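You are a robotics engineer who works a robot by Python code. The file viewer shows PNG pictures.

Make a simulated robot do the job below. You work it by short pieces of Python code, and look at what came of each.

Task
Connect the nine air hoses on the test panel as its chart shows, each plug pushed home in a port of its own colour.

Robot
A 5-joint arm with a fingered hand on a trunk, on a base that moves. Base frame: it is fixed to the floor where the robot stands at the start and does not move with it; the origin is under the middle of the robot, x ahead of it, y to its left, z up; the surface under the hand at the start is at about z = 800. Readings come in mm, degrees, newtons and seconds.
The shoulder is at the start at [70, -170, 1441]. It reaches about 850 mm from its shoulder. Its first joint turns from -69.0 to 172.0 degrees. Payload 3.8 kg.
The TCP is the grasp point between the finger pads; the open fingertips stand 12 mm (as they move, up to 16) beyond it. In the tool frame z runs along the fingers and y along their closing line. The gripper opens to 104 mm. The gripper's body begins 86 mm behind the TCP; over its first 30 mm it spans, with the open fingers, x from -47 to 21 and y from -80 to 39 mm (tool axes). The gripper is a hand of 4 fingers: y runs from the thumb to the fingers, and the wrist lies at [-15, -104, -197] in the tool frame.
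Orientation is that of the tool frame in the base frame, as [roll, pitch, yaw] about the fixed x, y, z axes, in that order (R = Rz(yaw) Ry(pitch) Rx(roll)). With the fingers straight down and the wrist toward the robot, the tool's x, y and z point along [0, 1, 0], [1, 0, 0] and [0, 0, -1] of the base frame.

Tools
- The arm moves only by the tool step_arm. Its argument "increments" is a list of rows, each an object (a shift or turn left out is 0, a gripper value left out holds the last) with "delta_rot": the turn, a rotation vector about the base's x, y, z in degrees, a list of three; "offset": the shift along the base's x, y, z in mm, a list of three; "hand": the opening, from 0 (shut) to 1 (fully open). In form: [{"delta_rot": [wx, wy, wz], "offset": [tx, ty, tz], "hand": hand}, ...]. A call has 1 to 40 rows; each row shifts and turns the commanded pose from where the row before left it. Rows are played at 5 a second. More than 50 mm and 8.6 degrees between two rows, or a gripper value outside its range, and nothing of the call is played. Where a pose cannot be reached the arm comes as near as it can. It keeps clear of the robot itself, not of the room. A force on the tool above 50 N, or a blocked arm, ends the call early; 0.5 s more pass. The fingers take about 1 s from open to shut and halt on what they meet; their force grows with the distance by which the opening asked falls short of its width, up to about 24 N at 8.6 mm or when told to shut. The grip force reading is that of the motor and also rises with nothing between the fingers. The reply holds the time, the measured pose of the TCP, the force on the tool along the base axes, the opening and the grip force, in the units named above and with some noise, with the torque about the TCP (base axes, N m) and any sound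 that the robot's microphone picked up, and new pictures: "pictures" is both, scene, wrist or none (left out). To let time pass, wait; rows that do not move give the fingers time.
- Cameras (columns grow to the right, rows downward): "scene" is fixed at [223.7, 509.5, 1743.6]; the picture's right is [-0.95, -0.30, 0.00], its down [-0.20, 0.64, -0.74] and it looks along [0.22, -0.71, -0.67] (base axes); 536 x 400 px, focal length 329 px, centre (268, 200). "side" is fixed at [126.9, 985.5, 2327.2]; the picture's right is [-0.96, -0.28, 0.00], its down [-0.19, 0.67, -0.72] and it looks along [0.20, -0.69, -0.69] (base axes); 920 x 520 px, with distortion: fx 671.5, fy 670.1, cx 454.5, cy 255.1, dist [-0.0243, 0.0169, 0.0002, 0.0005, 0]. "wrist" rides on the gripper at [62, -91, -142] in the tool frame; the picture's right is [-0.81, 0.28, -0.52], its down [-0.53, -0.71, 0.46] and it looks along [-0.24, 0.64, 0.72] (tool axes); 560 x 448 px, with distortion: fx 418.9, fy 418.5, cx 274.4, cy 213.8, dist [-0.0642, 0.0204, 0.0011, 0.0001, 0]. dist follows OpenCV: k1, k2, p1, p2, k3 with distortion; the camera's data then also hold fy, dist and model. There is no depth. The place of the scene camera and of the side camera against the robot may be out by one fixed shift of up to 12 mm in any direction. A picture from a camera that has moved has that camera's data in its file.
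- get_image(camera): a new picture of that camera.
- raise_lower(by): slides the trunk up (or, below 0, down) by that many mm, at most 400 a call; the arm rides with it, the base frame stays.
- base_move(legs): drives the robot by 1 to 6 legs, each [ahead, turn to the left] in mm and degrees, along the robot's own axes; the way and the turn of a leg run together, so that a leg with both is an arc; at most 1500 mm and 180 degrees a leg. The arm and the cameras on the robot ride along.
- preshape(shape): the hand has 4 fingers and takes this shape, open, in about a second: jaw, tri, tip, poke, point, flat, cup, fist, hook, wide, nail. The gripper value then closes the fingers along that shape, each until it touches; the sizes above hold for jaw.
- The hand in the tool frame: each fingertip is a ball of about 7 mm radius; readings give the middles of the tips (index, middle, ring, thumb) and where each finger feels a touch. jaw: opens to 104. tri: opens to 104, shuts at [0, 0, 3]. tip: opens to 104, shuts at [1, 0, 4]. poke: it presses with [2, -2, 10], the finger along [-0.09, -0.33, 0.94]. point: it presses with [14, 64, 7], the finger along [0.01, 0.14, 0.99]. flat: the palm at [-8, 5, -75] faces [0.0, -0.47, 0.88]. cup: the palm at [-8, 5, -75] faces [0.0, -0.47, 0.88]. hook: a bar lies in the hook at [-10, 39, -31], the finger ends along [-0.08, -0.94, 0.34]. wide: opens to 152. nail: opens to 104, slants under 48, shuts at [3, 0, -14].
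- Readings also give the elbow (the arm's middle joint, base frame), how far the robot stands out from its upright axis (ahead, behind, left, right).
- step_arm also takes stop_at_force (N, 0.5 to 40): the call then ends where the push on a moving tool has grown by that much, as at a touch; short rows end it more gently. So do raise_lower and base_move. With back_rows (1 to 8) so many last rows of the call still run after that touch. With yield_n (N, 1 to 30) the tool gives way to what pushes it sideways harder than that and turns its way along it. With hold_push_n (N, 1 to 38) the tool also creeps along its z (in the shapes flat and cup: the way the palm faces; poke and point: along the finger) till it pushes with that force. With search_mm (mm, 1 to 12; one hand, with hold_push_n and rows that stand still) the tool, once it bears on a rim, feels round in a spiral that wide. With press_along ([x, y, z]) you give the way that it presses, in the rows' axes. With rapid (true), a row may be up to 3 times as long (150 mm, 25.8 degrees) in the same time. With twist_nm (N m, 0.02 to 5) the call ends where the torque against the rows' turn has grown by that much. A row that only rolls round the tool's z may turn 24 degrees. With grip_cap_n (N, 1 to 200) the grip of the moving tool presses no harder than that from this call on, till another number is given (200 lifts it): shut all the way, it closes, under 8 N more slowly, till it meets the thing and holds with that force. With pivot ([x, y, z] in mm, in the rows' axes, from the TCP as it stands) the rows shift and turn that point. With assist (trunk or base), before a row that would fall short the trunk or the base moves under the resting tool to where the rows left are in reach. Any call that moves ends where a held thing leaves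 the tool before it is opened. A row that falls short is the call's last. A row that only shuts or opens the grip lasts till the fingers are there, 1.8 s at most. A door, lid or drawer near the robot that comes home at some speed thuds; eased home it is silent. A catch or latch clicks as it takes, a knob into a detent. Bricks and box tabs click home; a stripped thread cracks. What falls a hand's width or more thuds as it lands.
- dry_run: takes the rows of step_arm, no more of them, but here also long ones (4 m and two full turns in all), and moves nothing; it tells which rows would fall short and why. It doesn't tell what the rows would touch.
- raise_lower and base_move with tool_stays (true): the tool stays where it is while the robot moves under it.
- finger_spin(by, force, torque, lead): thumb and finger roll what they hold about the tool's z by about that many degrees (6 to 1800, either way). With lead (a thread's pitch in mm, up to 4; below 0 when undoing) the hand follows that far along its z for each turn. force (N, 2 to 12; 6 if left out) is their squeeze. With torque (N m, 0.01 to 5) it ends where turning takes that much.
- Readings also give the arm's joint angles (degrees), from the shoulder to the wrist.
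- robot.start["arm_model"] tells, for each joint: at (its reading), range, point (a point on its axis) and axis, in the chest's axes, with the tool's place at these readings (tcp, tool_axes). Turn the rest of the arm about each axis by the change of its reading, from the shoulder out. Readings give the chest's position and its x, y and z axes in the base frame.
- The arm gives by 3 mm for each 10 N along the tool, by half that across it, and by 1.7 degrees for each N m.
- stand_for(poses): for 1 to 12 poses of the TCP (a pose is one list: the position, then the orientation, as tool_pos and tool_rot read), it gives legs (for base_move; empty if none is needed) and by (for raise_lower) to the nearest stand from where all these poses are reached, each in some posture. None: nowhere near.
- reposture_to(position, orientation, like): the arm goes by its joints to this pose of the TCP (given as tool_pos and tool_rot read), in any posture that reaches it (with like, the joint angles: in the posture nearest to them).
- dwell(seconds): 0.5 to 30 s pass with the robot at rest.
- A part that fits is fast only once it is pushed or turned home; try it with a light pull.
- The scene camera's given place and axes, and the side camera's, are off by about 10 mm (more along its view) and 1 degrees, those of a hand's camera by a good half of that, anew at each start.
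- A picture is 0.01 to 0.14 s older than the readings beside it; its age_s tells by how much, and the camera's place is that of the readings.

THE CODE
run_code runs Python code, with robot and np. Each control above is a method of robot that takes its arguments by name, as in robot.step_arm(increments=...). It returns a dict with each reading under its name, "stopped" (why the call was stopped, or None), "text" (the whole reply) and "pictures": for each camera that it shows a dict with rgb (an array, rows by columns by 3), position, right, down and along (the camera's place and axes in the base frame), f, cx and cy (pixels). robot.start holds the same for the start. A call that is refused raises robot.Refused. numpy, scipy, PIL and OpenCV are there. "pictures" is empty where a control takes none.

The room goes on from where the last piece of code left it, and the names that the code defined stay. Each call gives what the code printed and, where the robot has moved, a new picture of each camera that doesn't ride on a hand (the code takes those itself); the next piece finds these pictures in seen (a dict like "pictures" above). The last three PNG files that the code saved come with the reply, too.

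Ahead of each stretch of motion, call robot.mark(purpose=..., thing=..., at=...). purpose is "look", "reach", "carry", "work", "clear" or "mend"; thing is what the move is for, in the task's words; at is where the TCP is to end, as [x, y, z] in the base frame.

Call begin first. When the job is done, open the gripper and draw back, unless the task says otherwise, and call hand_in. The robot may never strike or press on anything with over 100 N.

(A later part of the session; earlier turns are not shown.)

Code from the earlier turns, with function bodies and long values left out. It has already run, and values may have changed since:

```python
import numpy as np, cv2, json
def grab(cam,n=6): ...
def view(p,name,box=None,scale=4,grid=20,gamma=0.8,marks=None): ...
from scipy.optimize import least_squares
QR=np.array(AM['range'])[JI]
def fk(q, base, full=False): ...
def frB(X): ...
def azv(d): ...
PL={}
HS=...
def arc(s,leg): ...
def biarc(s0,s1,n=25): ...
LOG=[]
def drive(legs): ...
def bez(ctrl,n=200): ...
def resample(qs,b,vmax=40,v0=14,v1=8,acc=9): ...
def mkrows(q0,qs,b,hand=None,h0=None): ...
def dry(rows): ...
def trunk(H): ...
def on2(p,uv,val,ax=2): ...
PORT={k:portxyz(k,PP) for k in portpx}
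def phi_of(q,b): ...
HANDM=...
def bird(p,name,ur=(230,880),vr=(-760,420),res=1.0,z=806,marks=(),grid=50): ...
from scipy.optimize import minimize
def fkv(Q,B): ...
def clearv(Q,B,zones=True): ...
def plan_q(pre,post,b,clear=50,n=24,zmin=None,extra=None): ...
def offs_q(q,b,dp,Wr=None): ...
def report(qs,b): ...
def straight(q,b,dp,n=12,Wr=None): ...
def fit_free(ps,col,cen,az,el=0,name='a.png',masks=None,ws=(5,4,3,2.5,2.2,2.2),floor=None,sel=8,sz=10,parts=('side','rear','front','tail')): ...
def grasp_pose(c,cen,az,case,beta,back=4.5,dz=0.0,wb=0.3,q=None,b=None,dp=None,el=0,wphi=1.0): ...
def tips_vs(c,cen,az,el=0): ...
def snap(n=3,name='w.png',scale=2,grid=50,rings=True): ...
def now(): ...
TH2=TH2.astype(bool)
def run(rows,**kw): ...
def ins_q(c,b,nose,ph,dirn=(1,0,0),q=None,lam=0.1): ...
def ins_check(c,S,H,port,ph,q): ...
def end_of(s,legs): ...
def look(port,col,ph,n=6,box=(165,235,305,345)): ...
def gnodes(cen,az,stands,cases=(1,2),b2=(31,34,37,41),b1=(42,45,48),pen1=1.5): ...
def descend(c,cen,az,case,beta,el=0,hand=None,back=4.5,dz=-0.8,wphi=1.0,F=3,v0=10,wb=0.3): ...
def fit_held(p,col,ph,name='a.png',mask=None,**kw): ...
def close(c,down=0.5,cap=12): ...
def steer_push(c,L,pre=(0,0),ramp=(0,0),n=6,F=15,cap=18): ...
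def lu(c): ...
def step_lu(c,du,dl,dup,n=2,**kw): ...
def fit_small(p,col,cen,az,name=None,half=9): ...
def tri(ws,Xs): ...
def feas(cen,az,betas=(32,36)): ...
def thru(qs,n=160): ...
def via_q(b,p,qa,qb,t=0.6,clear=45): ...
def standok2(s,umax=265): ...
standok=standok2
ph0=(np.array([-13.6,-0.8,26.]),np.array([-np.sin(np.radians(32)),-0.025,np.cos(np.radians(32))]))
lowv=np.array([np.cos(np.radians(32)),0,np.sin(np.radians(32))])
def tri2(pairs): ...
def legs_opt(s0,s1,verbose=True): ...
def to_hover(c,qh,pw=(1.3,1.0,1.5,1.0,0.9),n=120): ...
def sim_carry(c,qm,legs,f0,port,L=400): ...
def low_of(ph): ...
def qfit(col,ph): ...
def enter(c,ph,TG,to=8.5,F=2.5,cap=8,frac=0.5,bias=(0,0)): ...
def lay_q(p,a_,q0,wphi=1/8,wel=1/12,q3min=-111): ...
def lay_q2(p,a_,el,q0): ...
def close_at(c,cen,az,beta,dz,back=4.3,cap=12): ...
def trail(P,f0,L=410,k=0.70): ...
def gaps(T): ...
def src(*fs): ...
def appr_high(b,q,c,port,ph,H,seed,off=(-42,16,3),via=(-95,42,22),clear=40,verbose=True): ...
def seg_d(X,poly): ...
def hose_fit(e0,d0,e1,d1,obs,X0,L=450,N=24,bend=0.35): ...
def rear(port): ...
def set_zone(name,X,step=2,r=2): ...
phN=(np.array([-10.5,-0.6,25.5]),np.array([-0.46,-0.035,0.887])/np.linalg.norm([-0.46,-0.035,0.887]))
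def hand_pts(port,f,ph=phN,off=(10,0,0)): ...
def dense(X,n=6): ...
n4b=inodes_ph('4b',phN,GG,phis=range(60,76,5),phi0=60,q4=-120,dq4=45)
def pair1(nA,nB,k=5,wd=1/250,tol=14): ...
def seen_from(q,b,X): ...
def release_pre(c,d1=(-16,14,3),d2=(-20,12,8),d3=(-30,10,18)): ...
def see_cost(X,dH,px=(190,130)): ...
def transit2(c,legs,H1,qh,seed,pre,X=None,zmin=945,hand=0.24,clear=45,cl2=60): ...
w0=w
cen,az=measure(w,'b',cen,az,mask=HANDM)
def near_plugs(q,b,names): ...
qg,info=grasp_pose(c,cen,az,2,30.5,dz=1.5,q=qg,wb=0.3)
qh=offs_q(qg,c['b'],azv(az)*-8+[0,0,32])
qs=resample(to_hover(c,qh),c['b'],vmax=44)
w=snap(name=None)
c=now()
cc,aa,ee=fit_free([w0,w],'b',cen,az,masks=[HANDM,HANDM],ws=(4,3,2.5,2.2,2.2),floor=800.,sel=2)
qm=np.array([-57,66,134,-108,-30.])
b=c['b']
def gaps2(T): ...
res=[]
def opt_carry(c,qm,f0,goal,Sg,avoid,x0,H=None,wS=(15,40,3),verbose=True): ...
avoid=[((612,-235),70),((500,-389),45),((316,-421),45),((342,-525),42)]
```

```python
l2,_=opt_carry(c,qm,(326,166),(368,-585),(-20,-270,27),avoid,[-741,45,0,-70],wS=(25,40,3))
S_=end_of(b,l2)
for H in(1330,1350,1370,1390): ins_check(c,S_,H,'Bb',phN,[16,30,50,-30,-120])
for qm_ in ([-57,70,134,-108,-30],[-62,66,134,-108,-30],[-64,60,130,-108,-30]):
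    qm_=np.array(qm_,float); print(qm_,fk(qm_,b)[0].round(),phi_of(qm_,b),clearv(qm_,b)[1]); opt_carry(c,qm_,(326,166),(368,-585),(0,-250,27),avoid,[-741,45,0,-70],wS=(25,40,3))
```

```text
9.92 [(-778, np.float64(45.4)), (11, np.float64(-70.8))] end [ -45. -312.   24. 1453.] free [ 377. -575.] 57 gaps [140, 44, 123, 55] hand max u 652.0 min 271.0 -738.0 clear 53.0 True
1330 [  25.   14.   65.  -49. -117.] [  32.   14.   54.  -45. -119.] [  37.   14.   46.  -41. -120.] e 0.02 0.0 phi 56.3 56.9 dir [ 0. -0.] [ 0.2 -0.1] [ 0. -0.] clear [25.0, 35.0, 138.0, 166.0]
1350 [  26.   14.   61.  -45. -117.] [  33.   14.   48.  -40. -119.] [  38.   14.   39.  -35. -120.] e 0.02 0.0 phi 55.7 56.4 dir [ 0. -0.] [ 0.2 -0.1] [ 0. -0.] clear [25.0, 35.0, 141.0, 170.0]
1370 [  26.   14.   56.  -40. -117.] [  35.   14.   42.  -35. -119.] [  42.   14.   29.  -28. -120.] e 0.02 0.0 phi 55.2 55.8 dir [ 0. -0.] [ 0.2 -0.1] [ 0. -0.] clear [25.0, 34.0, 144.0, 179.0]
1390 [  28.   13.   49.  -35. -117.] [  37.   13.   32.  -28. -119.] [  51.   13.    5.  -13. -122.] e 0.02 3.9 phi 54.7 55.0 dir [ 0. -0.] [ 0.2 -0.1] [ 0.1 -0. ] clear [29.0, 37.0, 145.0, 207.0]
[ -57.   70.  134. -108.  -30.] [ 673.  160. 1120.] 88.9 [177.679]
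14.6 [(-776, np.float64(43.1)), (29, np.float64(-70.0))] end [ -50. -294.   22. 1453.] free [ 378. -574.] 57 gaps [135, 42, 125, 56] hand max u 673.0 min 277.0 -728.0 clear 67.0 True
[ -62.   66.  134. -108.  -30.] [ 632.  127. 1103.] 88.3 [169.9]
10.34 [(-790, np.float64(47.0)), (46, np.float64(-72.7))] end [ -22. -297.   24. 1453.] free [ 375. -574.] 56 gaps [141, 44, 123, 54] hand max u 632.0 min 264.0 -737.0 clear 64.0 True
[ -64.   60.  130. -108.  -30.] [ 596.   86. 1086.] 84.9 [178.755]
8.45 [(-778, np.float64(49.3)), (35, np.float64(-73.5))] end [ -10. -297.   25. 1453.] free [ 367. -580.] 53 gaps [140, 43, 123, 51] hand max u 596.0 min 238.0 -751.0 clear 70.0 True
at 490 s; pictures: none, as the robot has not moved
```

```python
qm=np.array([-64,60,130,-108,-30.]); legs=[(-778,49.3),(35,-73.5)]
cen=np.array([cc[0],cc[1],807.]); az=-159.2
c,w=descend(c,cen,az+0.3,2,30.3,hand=0.205,back=4.2,dz=-1.5,F=3.5); tips_vs(c,cen,az)
dn=0.7 if LOG[-1]['ft_force'][2]<2.5 else 0.4
c,w=close(c,down=dn,cap=12)
ph=fit_held(w,'b',ph0,mask=TH2,name='a.png'); ph=fit_held(w,'b',ph,mask=TH2,name='a.png'); print(low_of(ph))
b=c['b']; pre=straight(c['q'],b,(1,0,14),n=5); print(pre[-1].round())
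path=np.r_[pre,plan_q([pre[-1],pre[-1]+[-5,4,12,-1,-5]],[qm],b,clear=50)]; qs=resample(path,b,vmax=45,v0=7,v1=14,acc=8); report(qs,b); p,R,_=fkv(qs,b)
for i in range(0,len(qs),3): print(qs[i].round(),p[i].round(),'nose',(R[i]@phN[1]).round(1),'low',(R[i]@lowv).round(1))
rows=mkrows(c['q'],qs,b); print(dry(rows),qs[:,3].min())
```

```text
{'e': 0.0, 'beta': 30.4, 'phi': -0.1, 'yaw': 0.3} [9.0, 379.0, 81.0, 93.0]
t 492.2 stopped: None | p [345.5 131.1 808.6] q [ -30.1   14.2   70.8 -105.3   96.1] b [ 184.1  399.5   49.3 1453. ] | F [ 0.2 -0.   2.2] w 21.3 g 0.0 | fk err [ 0.1 -0.6 -0.4] [-0.1  0.1  0. ]
    {'touch': [[3.0, 19.0, 11.1], None, None, [2.7, -22.6, 10.7]], "joints allow a turn about the tool's z of": [10.0, -10.0]}
tips against plug: along -5.0 side 0.8 up -0.8
t 493.7 stopped: None | p [342.6 128.4 811.6] q [ -30.3   14.3   70.9 -105.8   96.1] b [ 183.1  399.9   49.2 1451.9] | F [ 0.1 -2.9  9.9] w 7.1 g 12.1 | fk err [-0.8 -1.3  1.3] [-0.   0.  -0.1]
    {'mean force': [-0.07, -1.23, 5.16], 'touch': [[4.5, 10.2, 8.3], None, None, [1.3, -5.8, 3.4]], "joints allow a turn about the tool's z of": [10.0, -10.0]}
   tips [2.1, 11.9, 5.0] [0.0, -10.7, 2.9]
held n 63 rms 0.39 dr -0.1 | ahead 3.7 low -0.1 y 1.9 beta -30.3 yaw -1.1 nose [-12.4   1.4  26. ]
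held n 64 rms 0.38 dr -0.1 | ahead 3.7 low -0.1 y 1.9 beta -30.3 yaw -1.1 nose [-12.5   1.4  26. ]
0.04577822353566323
[ -32.   15.   76. -109.   96.]
rows 25 env [ -5   4  13  20  25  35  48  63  79  95 112 122 125 129 134 140 147 154 160 163 166 169 171 173 175] self 94.0
  path [[344, 130, 815], [369, 122, 843], [410, 108, 881], [450, 99, 921], [489, 94, 960], [527, 90, 1000], [560, 87, 1039], [585, 85, 1071], [595, 87, 1085]] [ 595.   87. 1085.]
[ -31.   14.   72. -107.   96.] [344. 130. 815.] nose [-0.9 -0.3 -0. ] low [-0. -0. -1.]
[ -35.   18.   83. -109.   88.] [369. 122. 843.] nose [-0.9 -0.4 -0. ] low [-0.1  0.1 -1. ]
[ -40.   24.   94. -109.   67.] [410. 108. 881.] nose [-0.7 -0.7  0.1] low [-0.3  0.1 -0.9]
[ -43.   30.  103. -109.   47.] [450.  99. 921.] nose [-0.5 -0.9  0.1] low [-0.6  0.1 -0.8]
[ -46.   36.  111. -109.   27.] [489.  94. 960.] nose [-0.1 -1.   0.2] low [-0.7 -0.1 -0.7]
[ -50.   42.  118. -109.    8.] [ 527.   90. 1000.] nose [ 0.2 -1.   0.2] low [-0.8 -0.4 -0.5]
[ -55.   50.  124. -108.   -8.] [ 560.   87. 1039.] nose [ 0.6 -0.8  0.2] low [-0.7 -0.6 -0.3]
[ -61.   57.  128. -108.  -23.] [ 585.   85. 1071.] nose [ 0.8 -0.6  0.1] low [-0.5 -0.8 -0. ]
[ -64.   60.  130. -108.  -30.] [ 595.   87. 1085.] nose [ 0.9 -0.5  0.1] low [-0.4 -0.9  0.1]
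every row is in reach -109.49062895956914
at 494 s; pictures: scene, side, a.png
```

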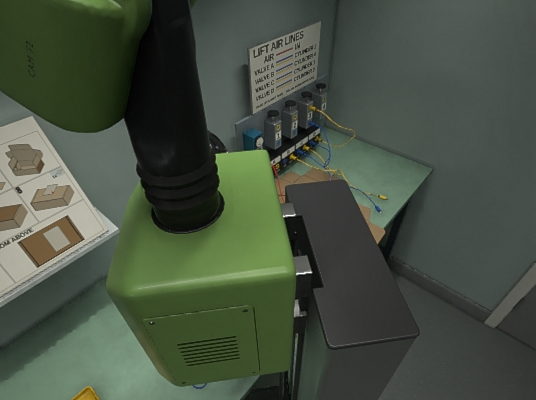

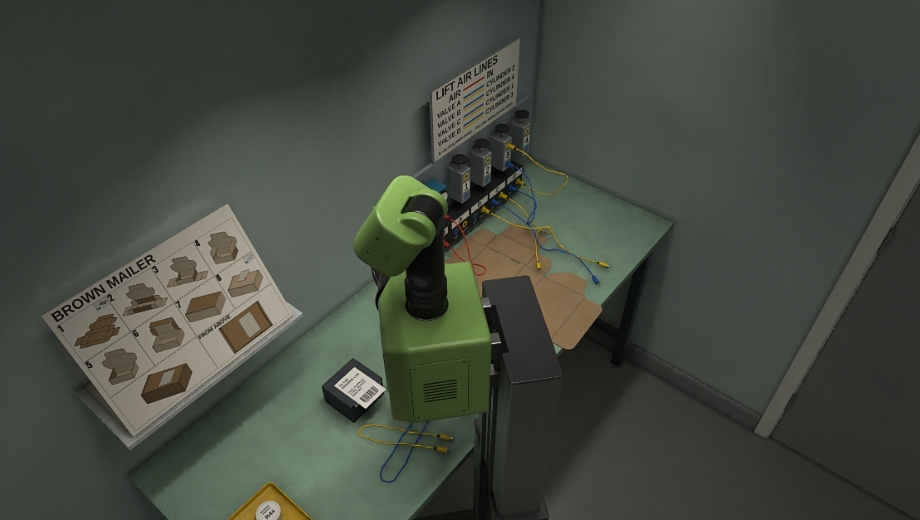

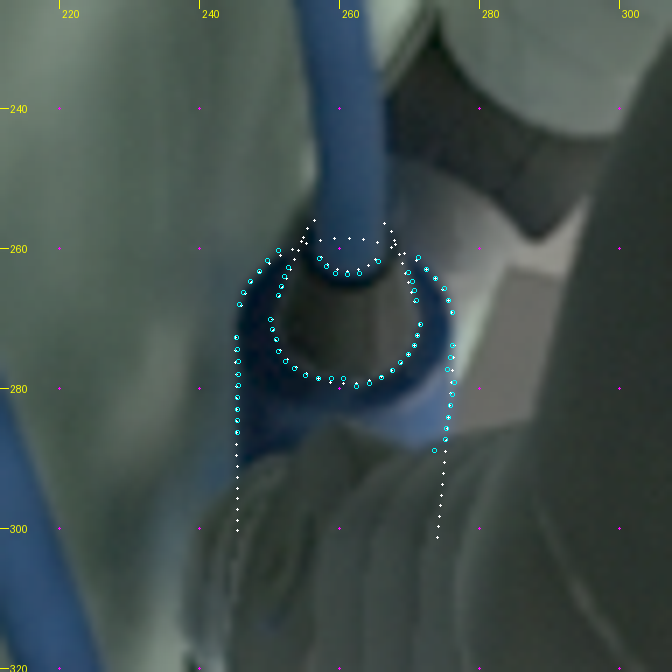

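```python
robot.mark(purpose='carry',thing='blue hose plug to valve B UP port',at=list(frB(PORT['Bb']+[-60,10,5])))
r=run(rows,grip_cap_n=12); assert r['stopped'] is None
w1,ph=qfit('b',ph); print(low_of(ph))
if low_of(ph)<0.8:
    drive(legs); w,ph=qfit('b',ph); print(low_of(ph))
c=now(); view(w,'w.png',None,1.5,grid=50); sd=grab('side',3); bird(sd,'b.png',(230,870),(-860,-200),0.65)
```

```text
t 499.2 stopped: None | p [ 597.2   87.4 1083.6] q [ -62.7   59.   129.5 -108.4  -31.4] b [ 183.   398.    49.3 1453.2] | F [-0.3  0.2 -0.3] w 5.5 g 5.9 | fk err [ 1.4  1.1 -0.7] [ 0.1 -0.  -0.1]
    {'touch': [[0.4, 6.9, 4.8], None, None, [0.3, -6.4, 3.3]], "joints allow a turn about the tool's z of": [0.0, 0.0]}
held n 66 rms 0.49 dr -0.1 | ahead 1.3 low -1.0 y -0.5 beta -29.9 yaw -1.9 nose [-11.9  -1.3  23.5]
-0.8701629870575446
t 508.1 stopped: None | p [ 238.3 -742.2 1083.5] q [ -62.5   58.9  129.5 -108.5  -31.5] b [ -10.7 -289.1   25.  1452.1] | F [ 0.6  0.1 -1.3] w 5.7 g 4.7 | fk err [0.  0.1 0.4] [-0.1  0.1 -0.1]
    {'touch': [[0.3, 7.4, 4.2], None, None, [-0.1, -6.9, 4.1]], 'cut short': 'leg 1'}
held n 63 rms 0.58 dr -0.2 | ahead 0.4 low -0.8 y -0.5 beta -19.7 yaw -2.2 nose [-7.6 -1.3 24.7]
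-0.6329118929849569
at 510 s; pictures: scene, side, w.png, b.png
```

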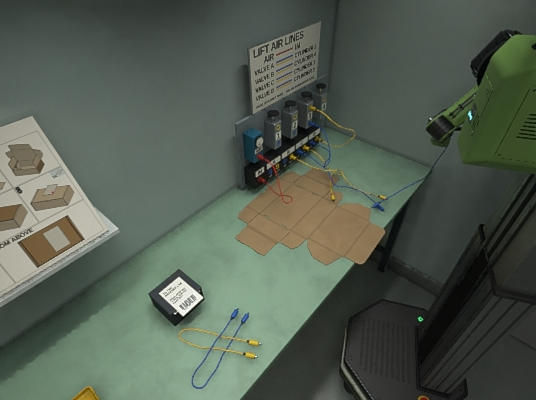

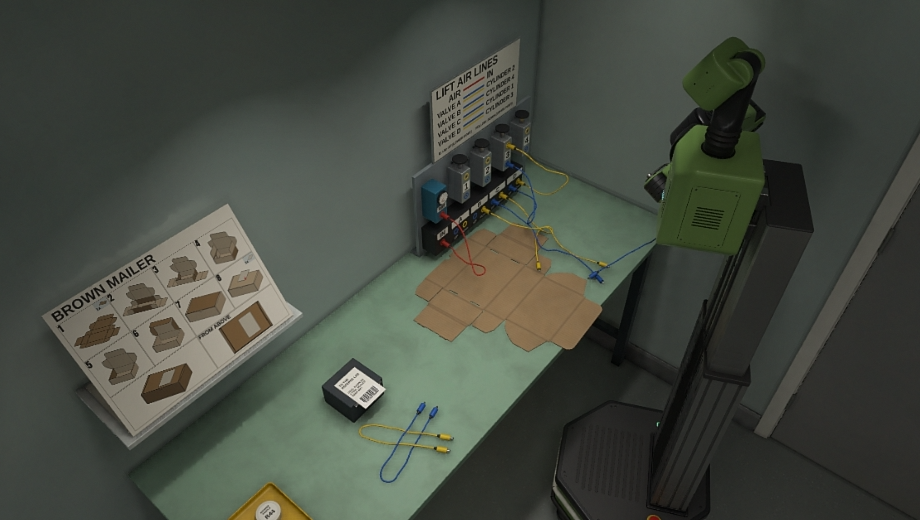

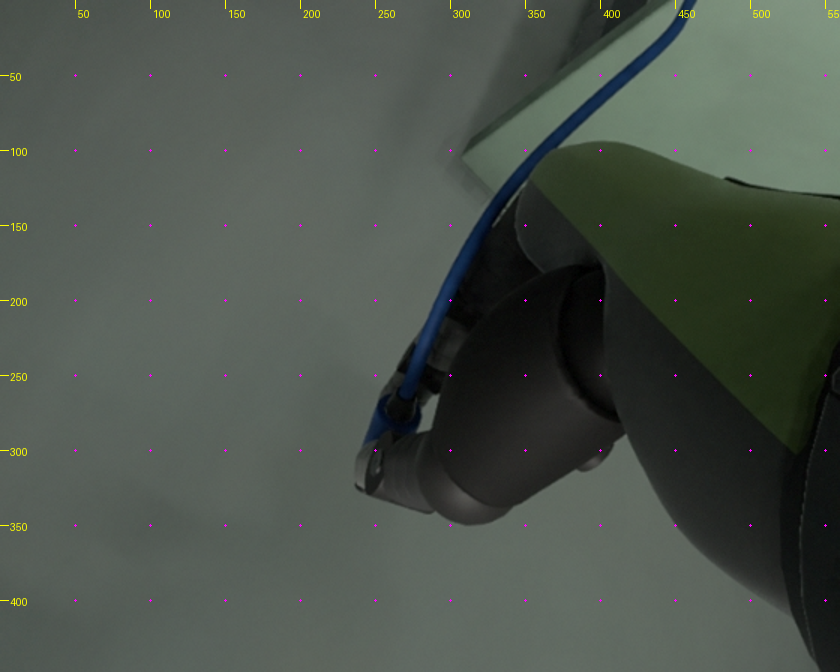

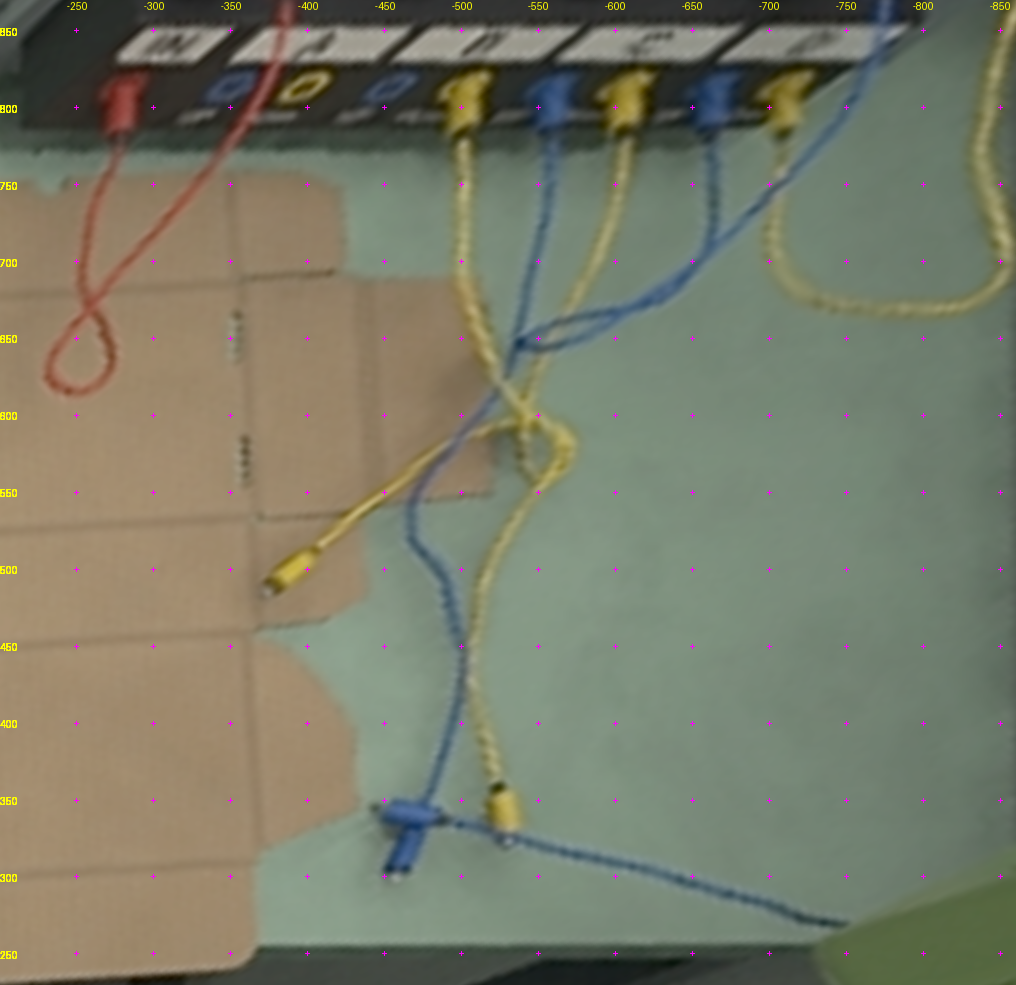

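```python
b=c['b']; print(c['q'],(c['Rt']@ph[1]).round(2),(c['Rt']@lowv).round(2))
def pose_q(b,p,ph,dirn,q,wd=25,wl=15,clear=50,lowz=-0.2):
    dirn=np.array(dirn,float); dirn/=np.linalg.norm(dirn); q0=np.array(q,float)
    def res(q):
        env,slf,pp,R=clearv(q,b); return np.r_[(pp[0]-p)/2,wd*(R[0]@ph[1]-dirn),wl*max(lowz-(R[0]@lowv)[2],0),(q-q0)/40,max(clear-env[0],0)/3,max(40-slf[0],0)/3,np.maximum(QR[:,0]+5-q,0),np.maximum(q-QR[:,1]+8,0),max(q[1]-80,0)/2]
    q=least_squares(res,q0).x; env,slf,pp,R=clearv(q,b); print(q.round(),pp[0].round(),'nose',(R[0]@ph[1]).round(2),'low',(R[0]@lowv).round(2),env.round(),slf.round()); return q
qa=pose_q(b,(390,-680,1170),ph,(0.85,-0.5,0.1),c['q']); qb=pose_q(b,(440,-610,1270),ph,(1,-0.15,0.1),qa)
for H in(1350,1365,1380): ins_check(c,b,H,'Bb',ph,[16,30,50,-30,-120]); ins_check(c,b,H,'Bb',phN,[16,30,50,-30,-120])
print(QR)
```

```text
[ -62.5   58.9  129.5 -108.5  -31.5] [ 0.48 -0.87  0.09] [-0.76 -0.65  0.08]
[ -58.   81.  139. -111.  -48.] [ 392. -682. 1168.] nose [ 0.86 -0.5   0.12] low [-0.32 -0.92  0.23] [86.] [172.]
[ -43.   86.  148. -119.  -68.] [ 453. -613. 1259.] nose [ 0.95 -0.27  0.17] low [-0.1  -0.94  0.33] [98.] [158.]
1350 [  14.   18.   73.  -44. -121.] [  21.   17.   64.  -41. -124.] [  25.   17.   58.  -38. -125.] e 0.02 0.0 phi 63.0 64.5 dir [ 0. -0.] [ 0.1 -0.1] [-0.  0.] clear [24.0, 33.0, 133.0, 144.0]
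1350 [  17.   17.   73.  -50. -114.] [  23.   17.   64.  -46. -116.] [  27.   17.   57.  -44. -118.] e 0.02 0.0 phi 58.0 59.0 dir [ 0. -0.] [ 0.2 -0.1] [-0.  0.] clear [25.0, 36.0, 133.0, 147.0]
1365 [  15.   17.   70.  -40. -121.] [  21.   17.   60.  -37. -124.] [  25.   17.   53.  -35. -125.] e 0.02 0.0 phi 62.4 64.0 dir [ 0. -0.] [ 0.1 -0.1] [-0.  0.] clear [24.0, 33.0, 136.0, 144.0]
1365 [  17.   17.   70.  -46. -114.] [  23.   17.   60.  -43. -116.] [  27.   17.   53.  -40. -118.] e 0.02 0.0 phi 57.4 58.5 dir [ 0. -0.] [ 0.2 -0.1] [-0.  0.] clear [25.0, 36.0, 136.0, 148.0]
1380 [  15.   17.   66.  -37. -121.] [  22.   17.   56.  -34. -124.] [  27.   16.   48.  -31. -126.] e 0.02 0.0 phi 61.9 63.5 dir [ 0. -0.] [ 0.1 -0.1] [-0.  0.] clear [24.0, 32.0, 138.0, 145.0]
1380 [  17.   16.   66.  -43. -114.] [  24.   16.   56.  -39. -116.] [  29.   16.   48.  -36. -118.] e 0.02 0.0 phi 56.9 58.0 dir [ 0. -0.] [ 0.2 -0.1] [-0.  0.] clear [25.0, 35.0, 138.0, 149.0]
[[ -66.  170.]
 [ -23.  147.]
 [   2.  144.]
 [-115.  115.]
 [-172.  172.]]
at 510 s; pictures: none, as the robot has not moved
```

```python
def pose_q(b,p,ph,dirn,q,wd=25,wl=15,clear=50,lowz=-0.2,q1max=85,wp=(2,2,2),hang=0):
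    dirn=np.array(dirn,float); dirn/=np.linalg.norm(dirn); q0=np.array(q,float); lo=QR[:,0]+4; hi=QR[:,1]-5; hi[1]=q1max
    def res(q):
        env,slf,pp,R=clearv(q,b); a=R[0]@ph[1]; return np.r_[(pp[0]-hang*a*[1,1,0.5]-p)/wp,wd*(a-dirn),wl*max(lowz-(R[0]@lowv)[2],0),(q-q0)/60,max(clear-env[0],0)/3,max(40-slf[0],0)/3]
    q=least_squares(res,np.clip(q0,lo+.1,hi-.1),bounds=(lo,hi)).x; env,slf,pp,R=clearv(q,b); a=R[0]@ph[1]; print(q.round(),pp[0].round(),'hang',(pp[0]-95*a).round(),'nose',a.round(2),'low',(R[0]@lowv).round(2),env.round(),slf.round()); return q
for u_ in(350,380,410):
  for wd in(4,10):
    for sd_ in([-43,80,138,-110,-68],[0,40,135,-70,-120]):
        q_=pose_q(b,(u_,-590,1255),ph,(1,-0.15,0.1),sd_,wd=wd,hang=95,wp=(6,6,3))
```

```text
[ -39.   85.  139. -111.  -82.] [ 501. -624. 1248.] hang [ 408. -607. 1239.] nose [ 0.98 -0.18  0.09] low [ 0.01 -0.88  0.47] [98.] [201.]
[ -40.   85.  139. -111.  -83.] [ 501. -624. 1248.] hang [ 408. -607. 1240.] nose [ 0.98 -0.18  0.09] low [ 0.02 -0.88  0.48] [98.] [201.]
[ -39.   85.  139. -111.  -83.] [ 501. -624. 1248.] hang [ 408. -607. 1239.] nose [ 0.98 -0.18  0.09] low [ 0.01 -0.88  0.48] [98.] [201.]
[ -40.   85.  139. -111.  -83.] [ 501. -624. 1248.] hang [ 408. -607. 1240.] nose [ 0.98 -0.18  0.09] low [ 0.02 -0.88  0.48] [98.] [201.]
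[ -38.   85.  139. -111.  -80.] [ 505. -622. 1256.] hang [ 413. -604. 1243.] nose [ 0.97 -0.2   0.14] low [-0.02 -0.9   0.44] [99.] [203.]
[ -38.   85.  139. -111.  -81.] [ 505. -622. 1255.] hang [ 413. -604. 1243.] nose [ 0.97 -0.19  0.13] low [-0.02 -0.89  0.45] [99.] [203.]
[ -38.   85.  139. -111.  -82.] [ 506. -622. 1255.] hang [ 413. -604. 1244.] nose [ 0.98 -0.18  0.12] low [-0.   -0.89  0.46] [99.] [203.]
[ -38.   85.  139. -111.  -83.] [ 506. -621. 1255.] hang [ 413. -604. 1244.] nose [ 0.98 -0.18  0.11] low [ 0.   -0.88  0.47] [99.] [203.]
[ -31.   80.  139. -111.  -83.] [ 511. -618. 1261.] hang [ 420. -595. 1246.] nose [ 0.96 -0.24  0.16] low [-0.07 -0.93  0.37] [98.] [207.]
[ -30.   79.  139. -111.  -88.] [ 512. -615. 1259.] hang [ 420. -595. 1248.] nose [ 0.97 -0.22  0.12] low [-0.03 -0.92  0.4 ] [98.] [208.]
[ -31.   79.  139. -111.  -89.] [ 513. -615. 1258.] hang [ 420. -596. 1249.] nose [ 0.97 -0.2   0.1 ] low [-0.01 -0.91  0.42] [98.] [207.]
[ -30.   79.  139. -111.  -91.] [ 513. -614. 1258.] hang [ 420. -595. 1249.] nose [ 0.98 -0.19  0.09] low [ 0.   -0.9   0.43] [98.] [207.]
at 510 s; pictures: none, as the robot has not moved
```

```python
qB=pose_q(b,(470,-525,1268),ph,(1,-0.35,0.1),[-30,75,138,-110,-80],wd=12,hang=60,wp=(6,4,1.5))
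qC=pose_q(b,(385,-665,1258),ph,(1,-0.45,0.1),[-40,85,138,-110,-70],wd=12,hang=60,wp=(6,6,2),q1max=95)
qA=pose_q(b,(385,-590,1130),ph,(0.8,-0.6,0.1),(c['q']+qB)/2,wd=12,hang=60,wp=(6,6,3))
path=bez([c['q'],qA,qB],120); qs=resample(path,b,vmax=36,v0=10,v1=6,acc=8); report(qs,b); p,R,_=fkv(qs,b); hp=p-60*(R@ph[1]); print(np.linalg.norm(hp[:,:2]-[341,-480],axis=1).round(),p[:,2].round())
rows=mkrows(c['q'],qs,b); print(dry(rows))
```

```text
[  -2.   54.  139. -111.  -96.] [ 548. -548. 1272.] hang [ 460. -517. 1256.] nose [ 0.93 -0.33  0.17] low [-0.11 -0.99 -0.09] [163.] [211.]
[ -43.   90.  133. -111.  -71.] [ 513. -654. 1257.] hang [ 423. -630. 1236.] nose [ 0.94 -0.26  0.22] low [-0.12 -0.86  0.49] [105.] [228.]
[ -38.   64.  137. -101.  -52.] [ 433. -627. 1132.] hang [ 357. -569. 1127.] nose [ 0.8  -0.6   0.05] low [-0.4  -0.89 -0.21] [98.] [183.]
rows 16 env [ 80  82  84  87  90  95 100 105 112 119 128 138 148 155 161 163] self 173.0
  path [[247, -738, 1082], [284, -717, 1082], [342, -684, 1092], [399, -650, 1114], [451, -618, 1148], [496, -588, 1191], [530, -563, 1239], [546, -550, 1267]] [ 548. -548. 1272.]
[240. 227. 208. 185. 163. 144. 130. 122. 120. 123. 129. 139. 147. 153. 157. 159.] [1082. 1082. 1082. 1086. 1092. 1101. 1114. 1129. 1148. 1168. 1191. 1217. 1239. 1256. 1267. 1272.]
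every row is in reach
at 512 s; pictures: scene, side
```

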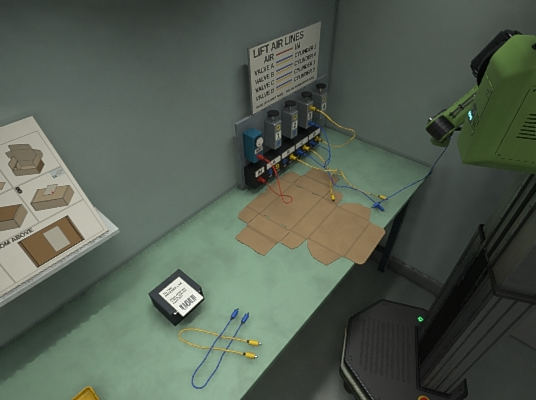

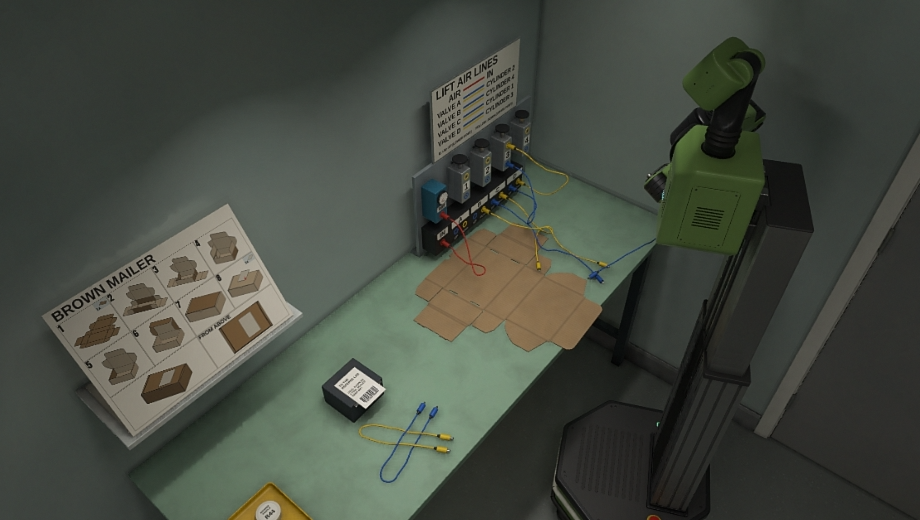

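```python
GR=np.array([[u,v,p] for u in range(40,241,20) for v in range(-600,-199,25) for p in range(40,96,5)],float); GR=GR[standok(GR)]
for cen_,az_ in(((425,-690,807),-138.),((440,-660,807),-142.),((440,-630,807),-160.),((440,-630,807),-175.)):
    n_=gnodes(np.array(cen_,float),az_,GR,cases=(2,),b2=(31,34)); print(cen_,az_)
    if n_ is None: continue
    j=np.argmin(n_['cs']); print('   best',n_['S'][j],n_['H'][j],n_['Q'][j].round(),n_['cs'][j].round(2)); _=pair1(n_,n4b,k=2)
qA=pose_q(b,(385,-590,1130),ph,(0.75,-0.65,0.1),[-38,64,137,-101,-52],wd=12,hang=60,wp=(6,6,3))
qB=pose_q(b,(410,-565,1212),ph,(0.75,-0.65,0.15),qA,wd=8,hang=60,wp=(5,5,2))
qC=pose_q(b,(440,-620,1262),ph,(0.8,-0.55,0.1),qB,wd=8,hang=60,wp=(6,6,2),q1max=95)
qD=pose_q(b,(405,-700,1250),ph,(0.85,-0.5,0.1),qC,wd=8,hang=60,wp=(6,6,2),q1max=100)
```

```text
(425, -690, 807) -138.0
   best [ 160. -400.   65.] 1460.0 [-34.  20.  66. -95.  92.] 0.73
3.61 [ 160. -400.   65.] 1460.0 [-34.  20.  66. -95.  92.] 31 0.7 leg 0.0 -40.0 0.0 | [ 160. -400.   25.] 1460.0 [-18.  40. 101. -51. -96.] 70 1.9 [-0.05  0.04 -0.05 -0.51 -0.8  -0.32]
3.77 [ 160. -400.   65.] 1460.0 [-34.  20.  66. -95.  92.] 31 0.7 leg 32.0 -40.0 4.0 | [ 180. -375.   25.] 1460.0 [-25.  45. 102. -48. -89.] 70 2.0 [-0.07  0.03 -0.04 -0.43 -0.88 -0.21]
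(440, -660, 807) -142.0
   best [ 160. -400.   60.] 1444.0 [ -29.   22.   71. -104.   89.] 0.84
3.69 [ 160. -400.   60.] 1444.0 [ -29.   22.   71. -104.   89.] 31 0.8 leg 0.0 -35.0 0.0 | [ 160. -400.   25.] 1460.0 [-18.  40. 101. -51. -96.] 70 1.9 [-0.05  0.04 -0.05 -0.51 -0.8  -0.32]
3.86 [ 160. -400.   60.] 1444.0 [ -29.   22.   71. -104.   89.] 31 0.8 leg 0.0 -40.0 0.0 | [ 160. -400.   20.] 1468.0 [ -11.   32.   98.  -51. -108.] 70 1.9 [ 0.04 -0.06  0.04  0.61  0.65  0.46]
(440, -630, 807) -160.0
   best [ 180. -350.   45.] 1452.0 [ -17.   22.   61. -107.   87.] 0.91
3.51 [ 180. -350.   45.] 1452.0 [ -17.   22.   61. -107.   87.] 31 0.9 leg 0.0 -20.0 0.0 | [ 180. -350.   25.] 1476.0 [-26.  46.  97. -42. -88.] 70 2.0 [-0.07  0.02 -0.03 -0.41 -0.9  -0.18]
3.54 [ 180. -350.   45.] 1452.0 [ -17.   22.   61. -107.   87.] 31 0.9 leg -47.0 -20.0 2.0 | [ 140. -375.   25.] 1452.0 [-16.  42.  97. -51. -99.] 75 2.1 [ 0.04 -0.05  0.05  0.55  0.78  0.3 ]
(440, -630, 807) -175.0
[ -35.   61.  136. -104.  -53.] [ 430. -630. 1132.] hang [ 359. -568. 1127.] nose [ 0.75 -0.65  0.05] low [-0.45 -0.87 -0.21] [104.] [186.]
[ -24.   66.  139. -111.  -62.] [ 483. -613. 1215.] hang [ 407. -558. 1196.] nose [ 0.79 -0.58  0.19] low [-0.36 -0.92 -0.16] [110.] [201.]
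[ -38.   88.  138. -111.  -65.] [ 510. -630. 1269.] hang [ 424. -602. 1241.] nose [ 0.91 -0.29  0.29] low [-0.17 -0.94  0.3 ] [103.] [212.]
[ -47.   90.  121. -111.  -71.] [ 516. -719. 1252.] hang [ 431. -685. 1226.] nose [ 0.89 -0.35  0.28] low [-0.25 -0.74  0.62] [104.] [277.]
at 512 s; pictures: none, as the robot has not moved
```

```python
from scipy.interpolate import CubicSpline
def spline_q(W,b,n=160):
    W=np.array(W,float); p,R,_=fkv(W,b); s=np.r_[0,np.cumsum(np.sqrt(np.maximum(np.linalg.norm(np.diff(p,axis=0),axis=1),4*abs(np.diff(W,axis=0)).max(1))))]
    return np.clip(CubicSpline(s,W,bc_type='natural')(np.linspace(0,s[-1],n)),QR[:,0]+3,QR[:,1]-3)
qD=np.array([-46,90,124,-111,-69.]); qC=np.array([-33,78,138,-111,-64.])
path=spline_q([c['q'],qA,qB,qC,qD],b); qs=resample(path,b,vmax=34,v0=10,v1=6,acc=7); report(qs,b); p,R,_=fkv(qs,b); hp=p-60*(R@ph[1]); print(np.linalg.norm(hp[:,:2]-[338,-490],axis=1).round(),p[:,2].round(),qs.max(0).round(),qs.min(0).round())
rows=mkrows(c['q'],qs,b)
robot.mark(purpose='mend',thing='trailing blue plug: lift it off the other blue plug and lay it aside',at=list(frB(p[-1])))
r=run(rows,grip_cap_n=12); w,ph=qfit('b',ph); print(low_of(ph)); c=now()
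sd=grab('side',1); view(sd,'sd.png',(520,110,700,300),5,grid=10); view(w,'w.png',None,1.5,grid=50)
```

```text
rows 22 env [ 80  82  84  86  90  93  97 101 105 110 113 110 104  99  97  96  97  99 101 102 104 104] self 173.0
  path [[247, -738, 1082], [306, -703, 1080], [387, -655, 1103], [456, -617, 1160], [485, -619, 1228], [493, -645, 1240], [508, -684, 1247], [515, -701, 1252]] [ 515. -701. 1252.]
[230. 217. 199. 178. 156. 137. 122. 114. 111. 114. 122. 131. 138. 145. 154. 166. 180. 195. 208. 218. 224. 227.] [1082. 1080. 1079. 1080. 1084. 1092. 1103. 1117. 1136. 1160. 1187. 1215. 1228. 1235. 1238. 1240. 1242. 1245. 1247. 1250. 1251. 1252.] [ -24.   90.  139. -103.  -32.] [ -61.   59.  124. -111.  -69.]
t 516.8 stopped: None | p [ 514.3 -701.8 1252.5] q [ -46.4   90.1  124.  -110.9  -68.6] b [ -10.1 -289.7   25.  1453.6] | F [0.5 0.3 0.7] w 5.7 g 5.1 | fk err [-0.1  0.1  0.1] [-0.1 -0.1  0. ]
    {'touch': [[1.1, 7.1, 4.6], None, None, [-0.5, -6.2, 3.4]], "joints allow a turn about the tool's z of": [0.0, 0.0]}
numpy/_core/_methods.py:222: RuntimeWarning: Degrees of freedom <= 0 for slice
  ret = _var(a, axis=axis, dtype=dtype, out=out, ddof=ddof,
numpy/_core/_methods.py:180: RuntimeWarning: invalid value encountered in divide
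  arrmean = um.true_divide(arrmean, div, out=arrmean,
numpy/_core/_methods.py:214: RuntimeWarning: invalid value encountered in scalar divide
  ret = ret.dtype.type(ret / rcount)
held n 0 rms nan dr 0.0 | ahead 0.3 low -0.8 y -0.5 beta -19.7 yaw -1.8 nose [-7.6 -1.2 24.7]
-0.6329118929849556
at 517 s; pictures: scene, side, sd.png, w.png
```

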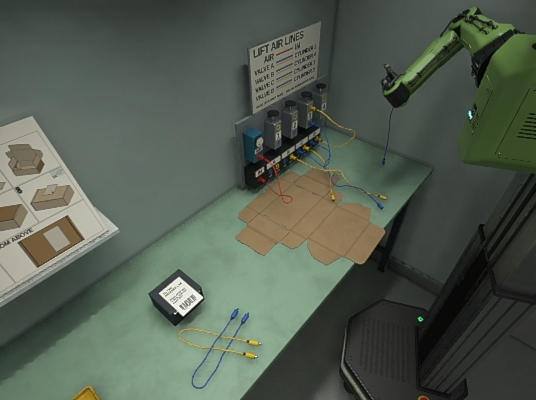

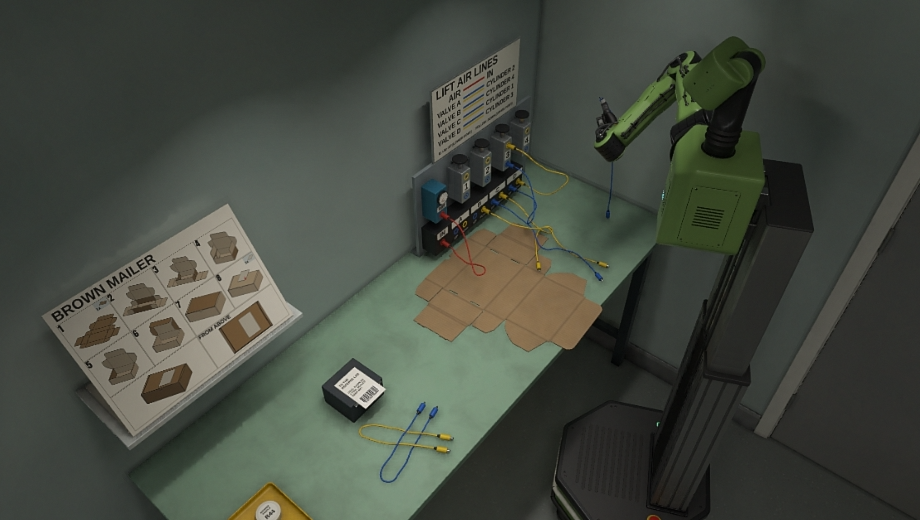

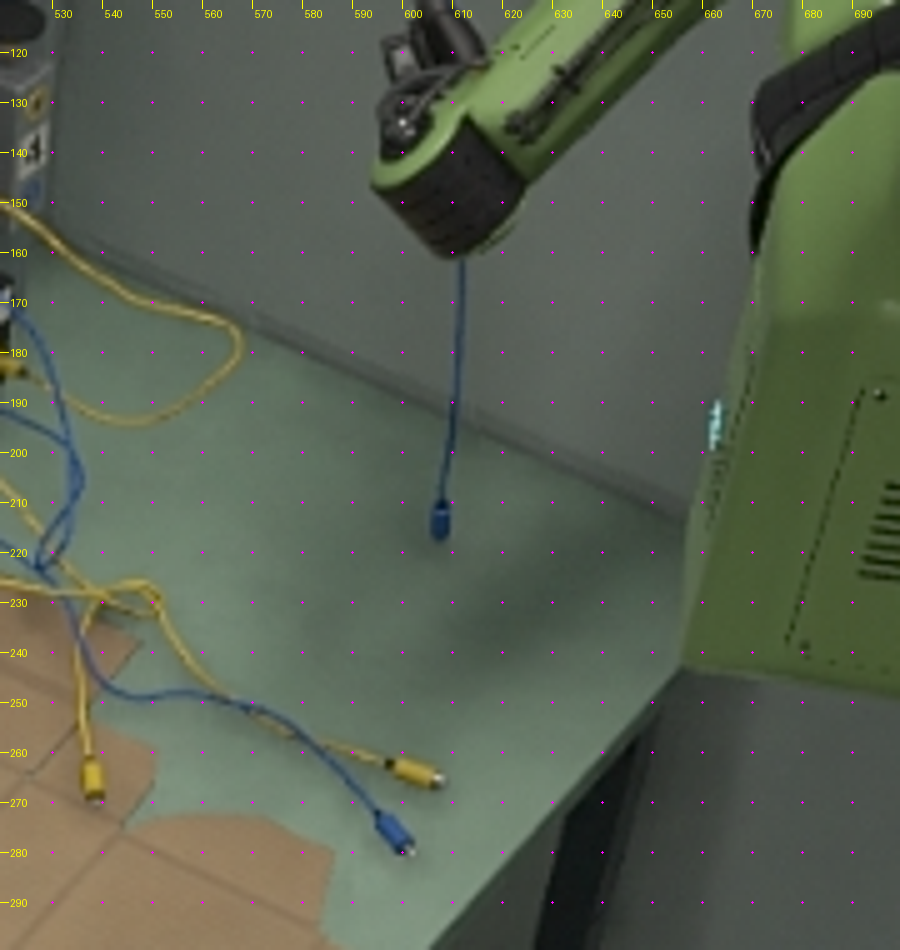

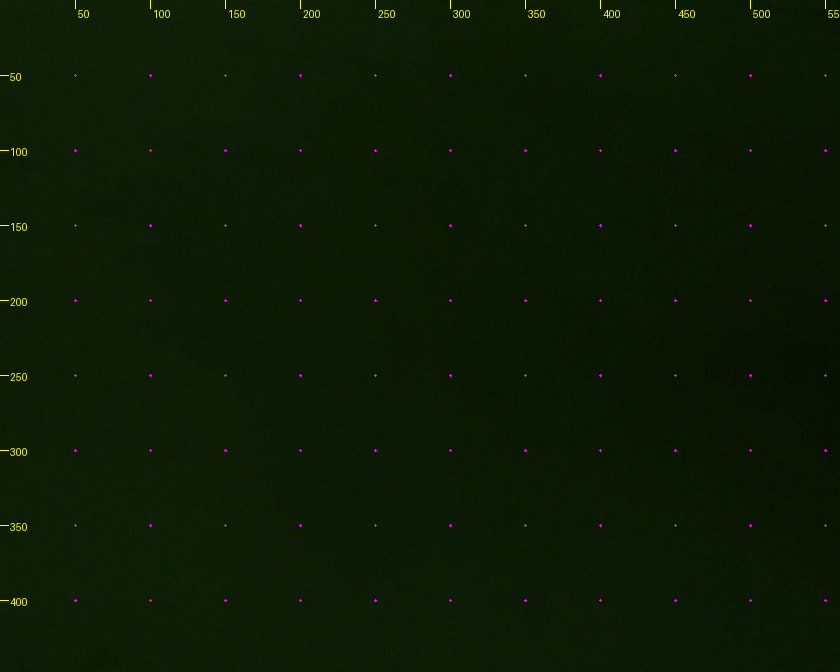

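```python
print(on2(sd,(607.5,214),825.)); b=c['b']; H1=1365; b1=np.r_[b[:3],H1]; phx=(0.5*(ph[0]+phN[0]),(ph[1]+phN[1])/np.linalg.norm(ph[1]+phN[1]))
q0,e=ins_q(c,b1,PORT['Bb'],phx,q=[16,20,55,-40,-120]); q1,e1=ins_q(c,b1,PORT['Bb']+[-42,12,3],phx,q=q0,lam=0.3); q2,e2=ins_q(c,b1,PORT['Bb']+[-95,25,22],phx,q=q1,lam=0.3)
qE=pose_q(b,(515,-640,1130),phx,(0.9,-0.4,0.1),(c['q']*0.65+q2*0.35),wd=8)
path=plan_q([c['q'],qE],[q2,q1],b,clear=45); qs=resample(path,b,vmax=42,v0=8,v1=6,acc=8); report(qs,b); p,R,_=fkv(qs,b); print(np.linalg.norm(p-[440,-715,807],axis=1).round(),(R@lowv)[::2,2].round(1),q1.round(),phi_of(q1,b1))
env=clearv(np.tile(q1,(4,1)),np.array([np.r_[b[:3],h] for h in np.linspace(b[3],H1,4)]))[0]; print(env.round())
if clearv(qs,b)[0].min()>30 and env.min()>15 and np.linalg.norm(p-[440,-715,807],axis=1).max()<470:
    robot.mark(purpose='carry',thing='blue hose plug to valve B UP port',at=list(frB(PORT['Bb']+[-60,10,5])))
    run(mkrows(c['q'],qs,b)); trunk(H1); c,w,ph,TG=look('Bb','b',phx,n=3); print(low_of(ph)); view(w,'w.png',None,1.5,grid=50)
```

```text
[ 448.454 -734.426  825.   ]
[-30.  63. 124. -90. -67.] [ 515. -640. 1130.] hang [ 429. -601. 1122.] nose [ 0.91 -0.41  0.08] low [-0.26 -0.96 -0.11] [107.] [241.]
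rows 19 env [102 100  97  94  94  99 108 111  82  57  44  53  72  91  79  67  56  49  45] self 121.0
  path [[514, -702, 1248], [512, -701, 1227], [519, -686, 1190], [547, -645, 1154], [584, -589, 1120], [615, -532, 1077], [640, -474, 1031], [666, -416, 991], [688, -383, 969], [700, -381, 964]] [ 700. -381.  964.]
[447. 439. 426. 410. 392. 378. 370. 367. 367. 367. 370. 375. 385. 400. 417. 434. 445. 450. 451.] [ 0.5  0.4  0.3  0.1 -0.1 -0.3 -0.5 -0.5 -0.5 -0.5] [  14.   16.   74.  -45. -116.] 58.1
[45. 45. 36. 32.]
t 521.4 stopped: None | p [ 700.1 -380.4  963.1] q [  14.1   16.1   73.7  -45.4 -116.1] b [ -10.  -289.6   25.  1453.5] | F [-0.6 -0.3 -1.4] w 6.0 g 5.1 | fk err [-0.4  0.8 -1.3] [0.  0.  0.1]
    {'touch': [[1.2, 6.1, 3.1], None, None, [0.1, -8.5, 4.8]], "joints allow a turn about the tool's z of": [0.0, 0.0]}
t 523.0 stopped: None | p [ 699.9 -381.5  875.7] q [  14.    16.2   73.9  -45.5 -116. ] b [ -10.9 -288.5   25.  1365. ] | F [ 0.2 -0.5 -0.3] w 7.2 g 5.6 | fk err [ 0.3 -0.5 -0.8] [-0.1  0.   0.1]
    {'touch': [[1.2, 5.6, 3.6], None, None, [0.0, -8.3, 3.6]]}
rings ['Bb', 'By', 'Cb'] [ 1.15  0.24 -0.45  0.18  0.01 -0.02] max res 0.2
held n 63 rms 0.69 dr 0.0 | ahead 2.0 low -0.5 y -0.2 beta -16.8 yaw -2.0 nose [-6.8 -1.1 26.7]
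TG [-0.2  0.   0. ] nose-port [-40.3   9.6   1.9] dir [-5.8 -3.8] rear [-75.2  13.2   4.2]
-0.40218613821985527
at 523 s; pictures: scene, side, a.png, w.png
```

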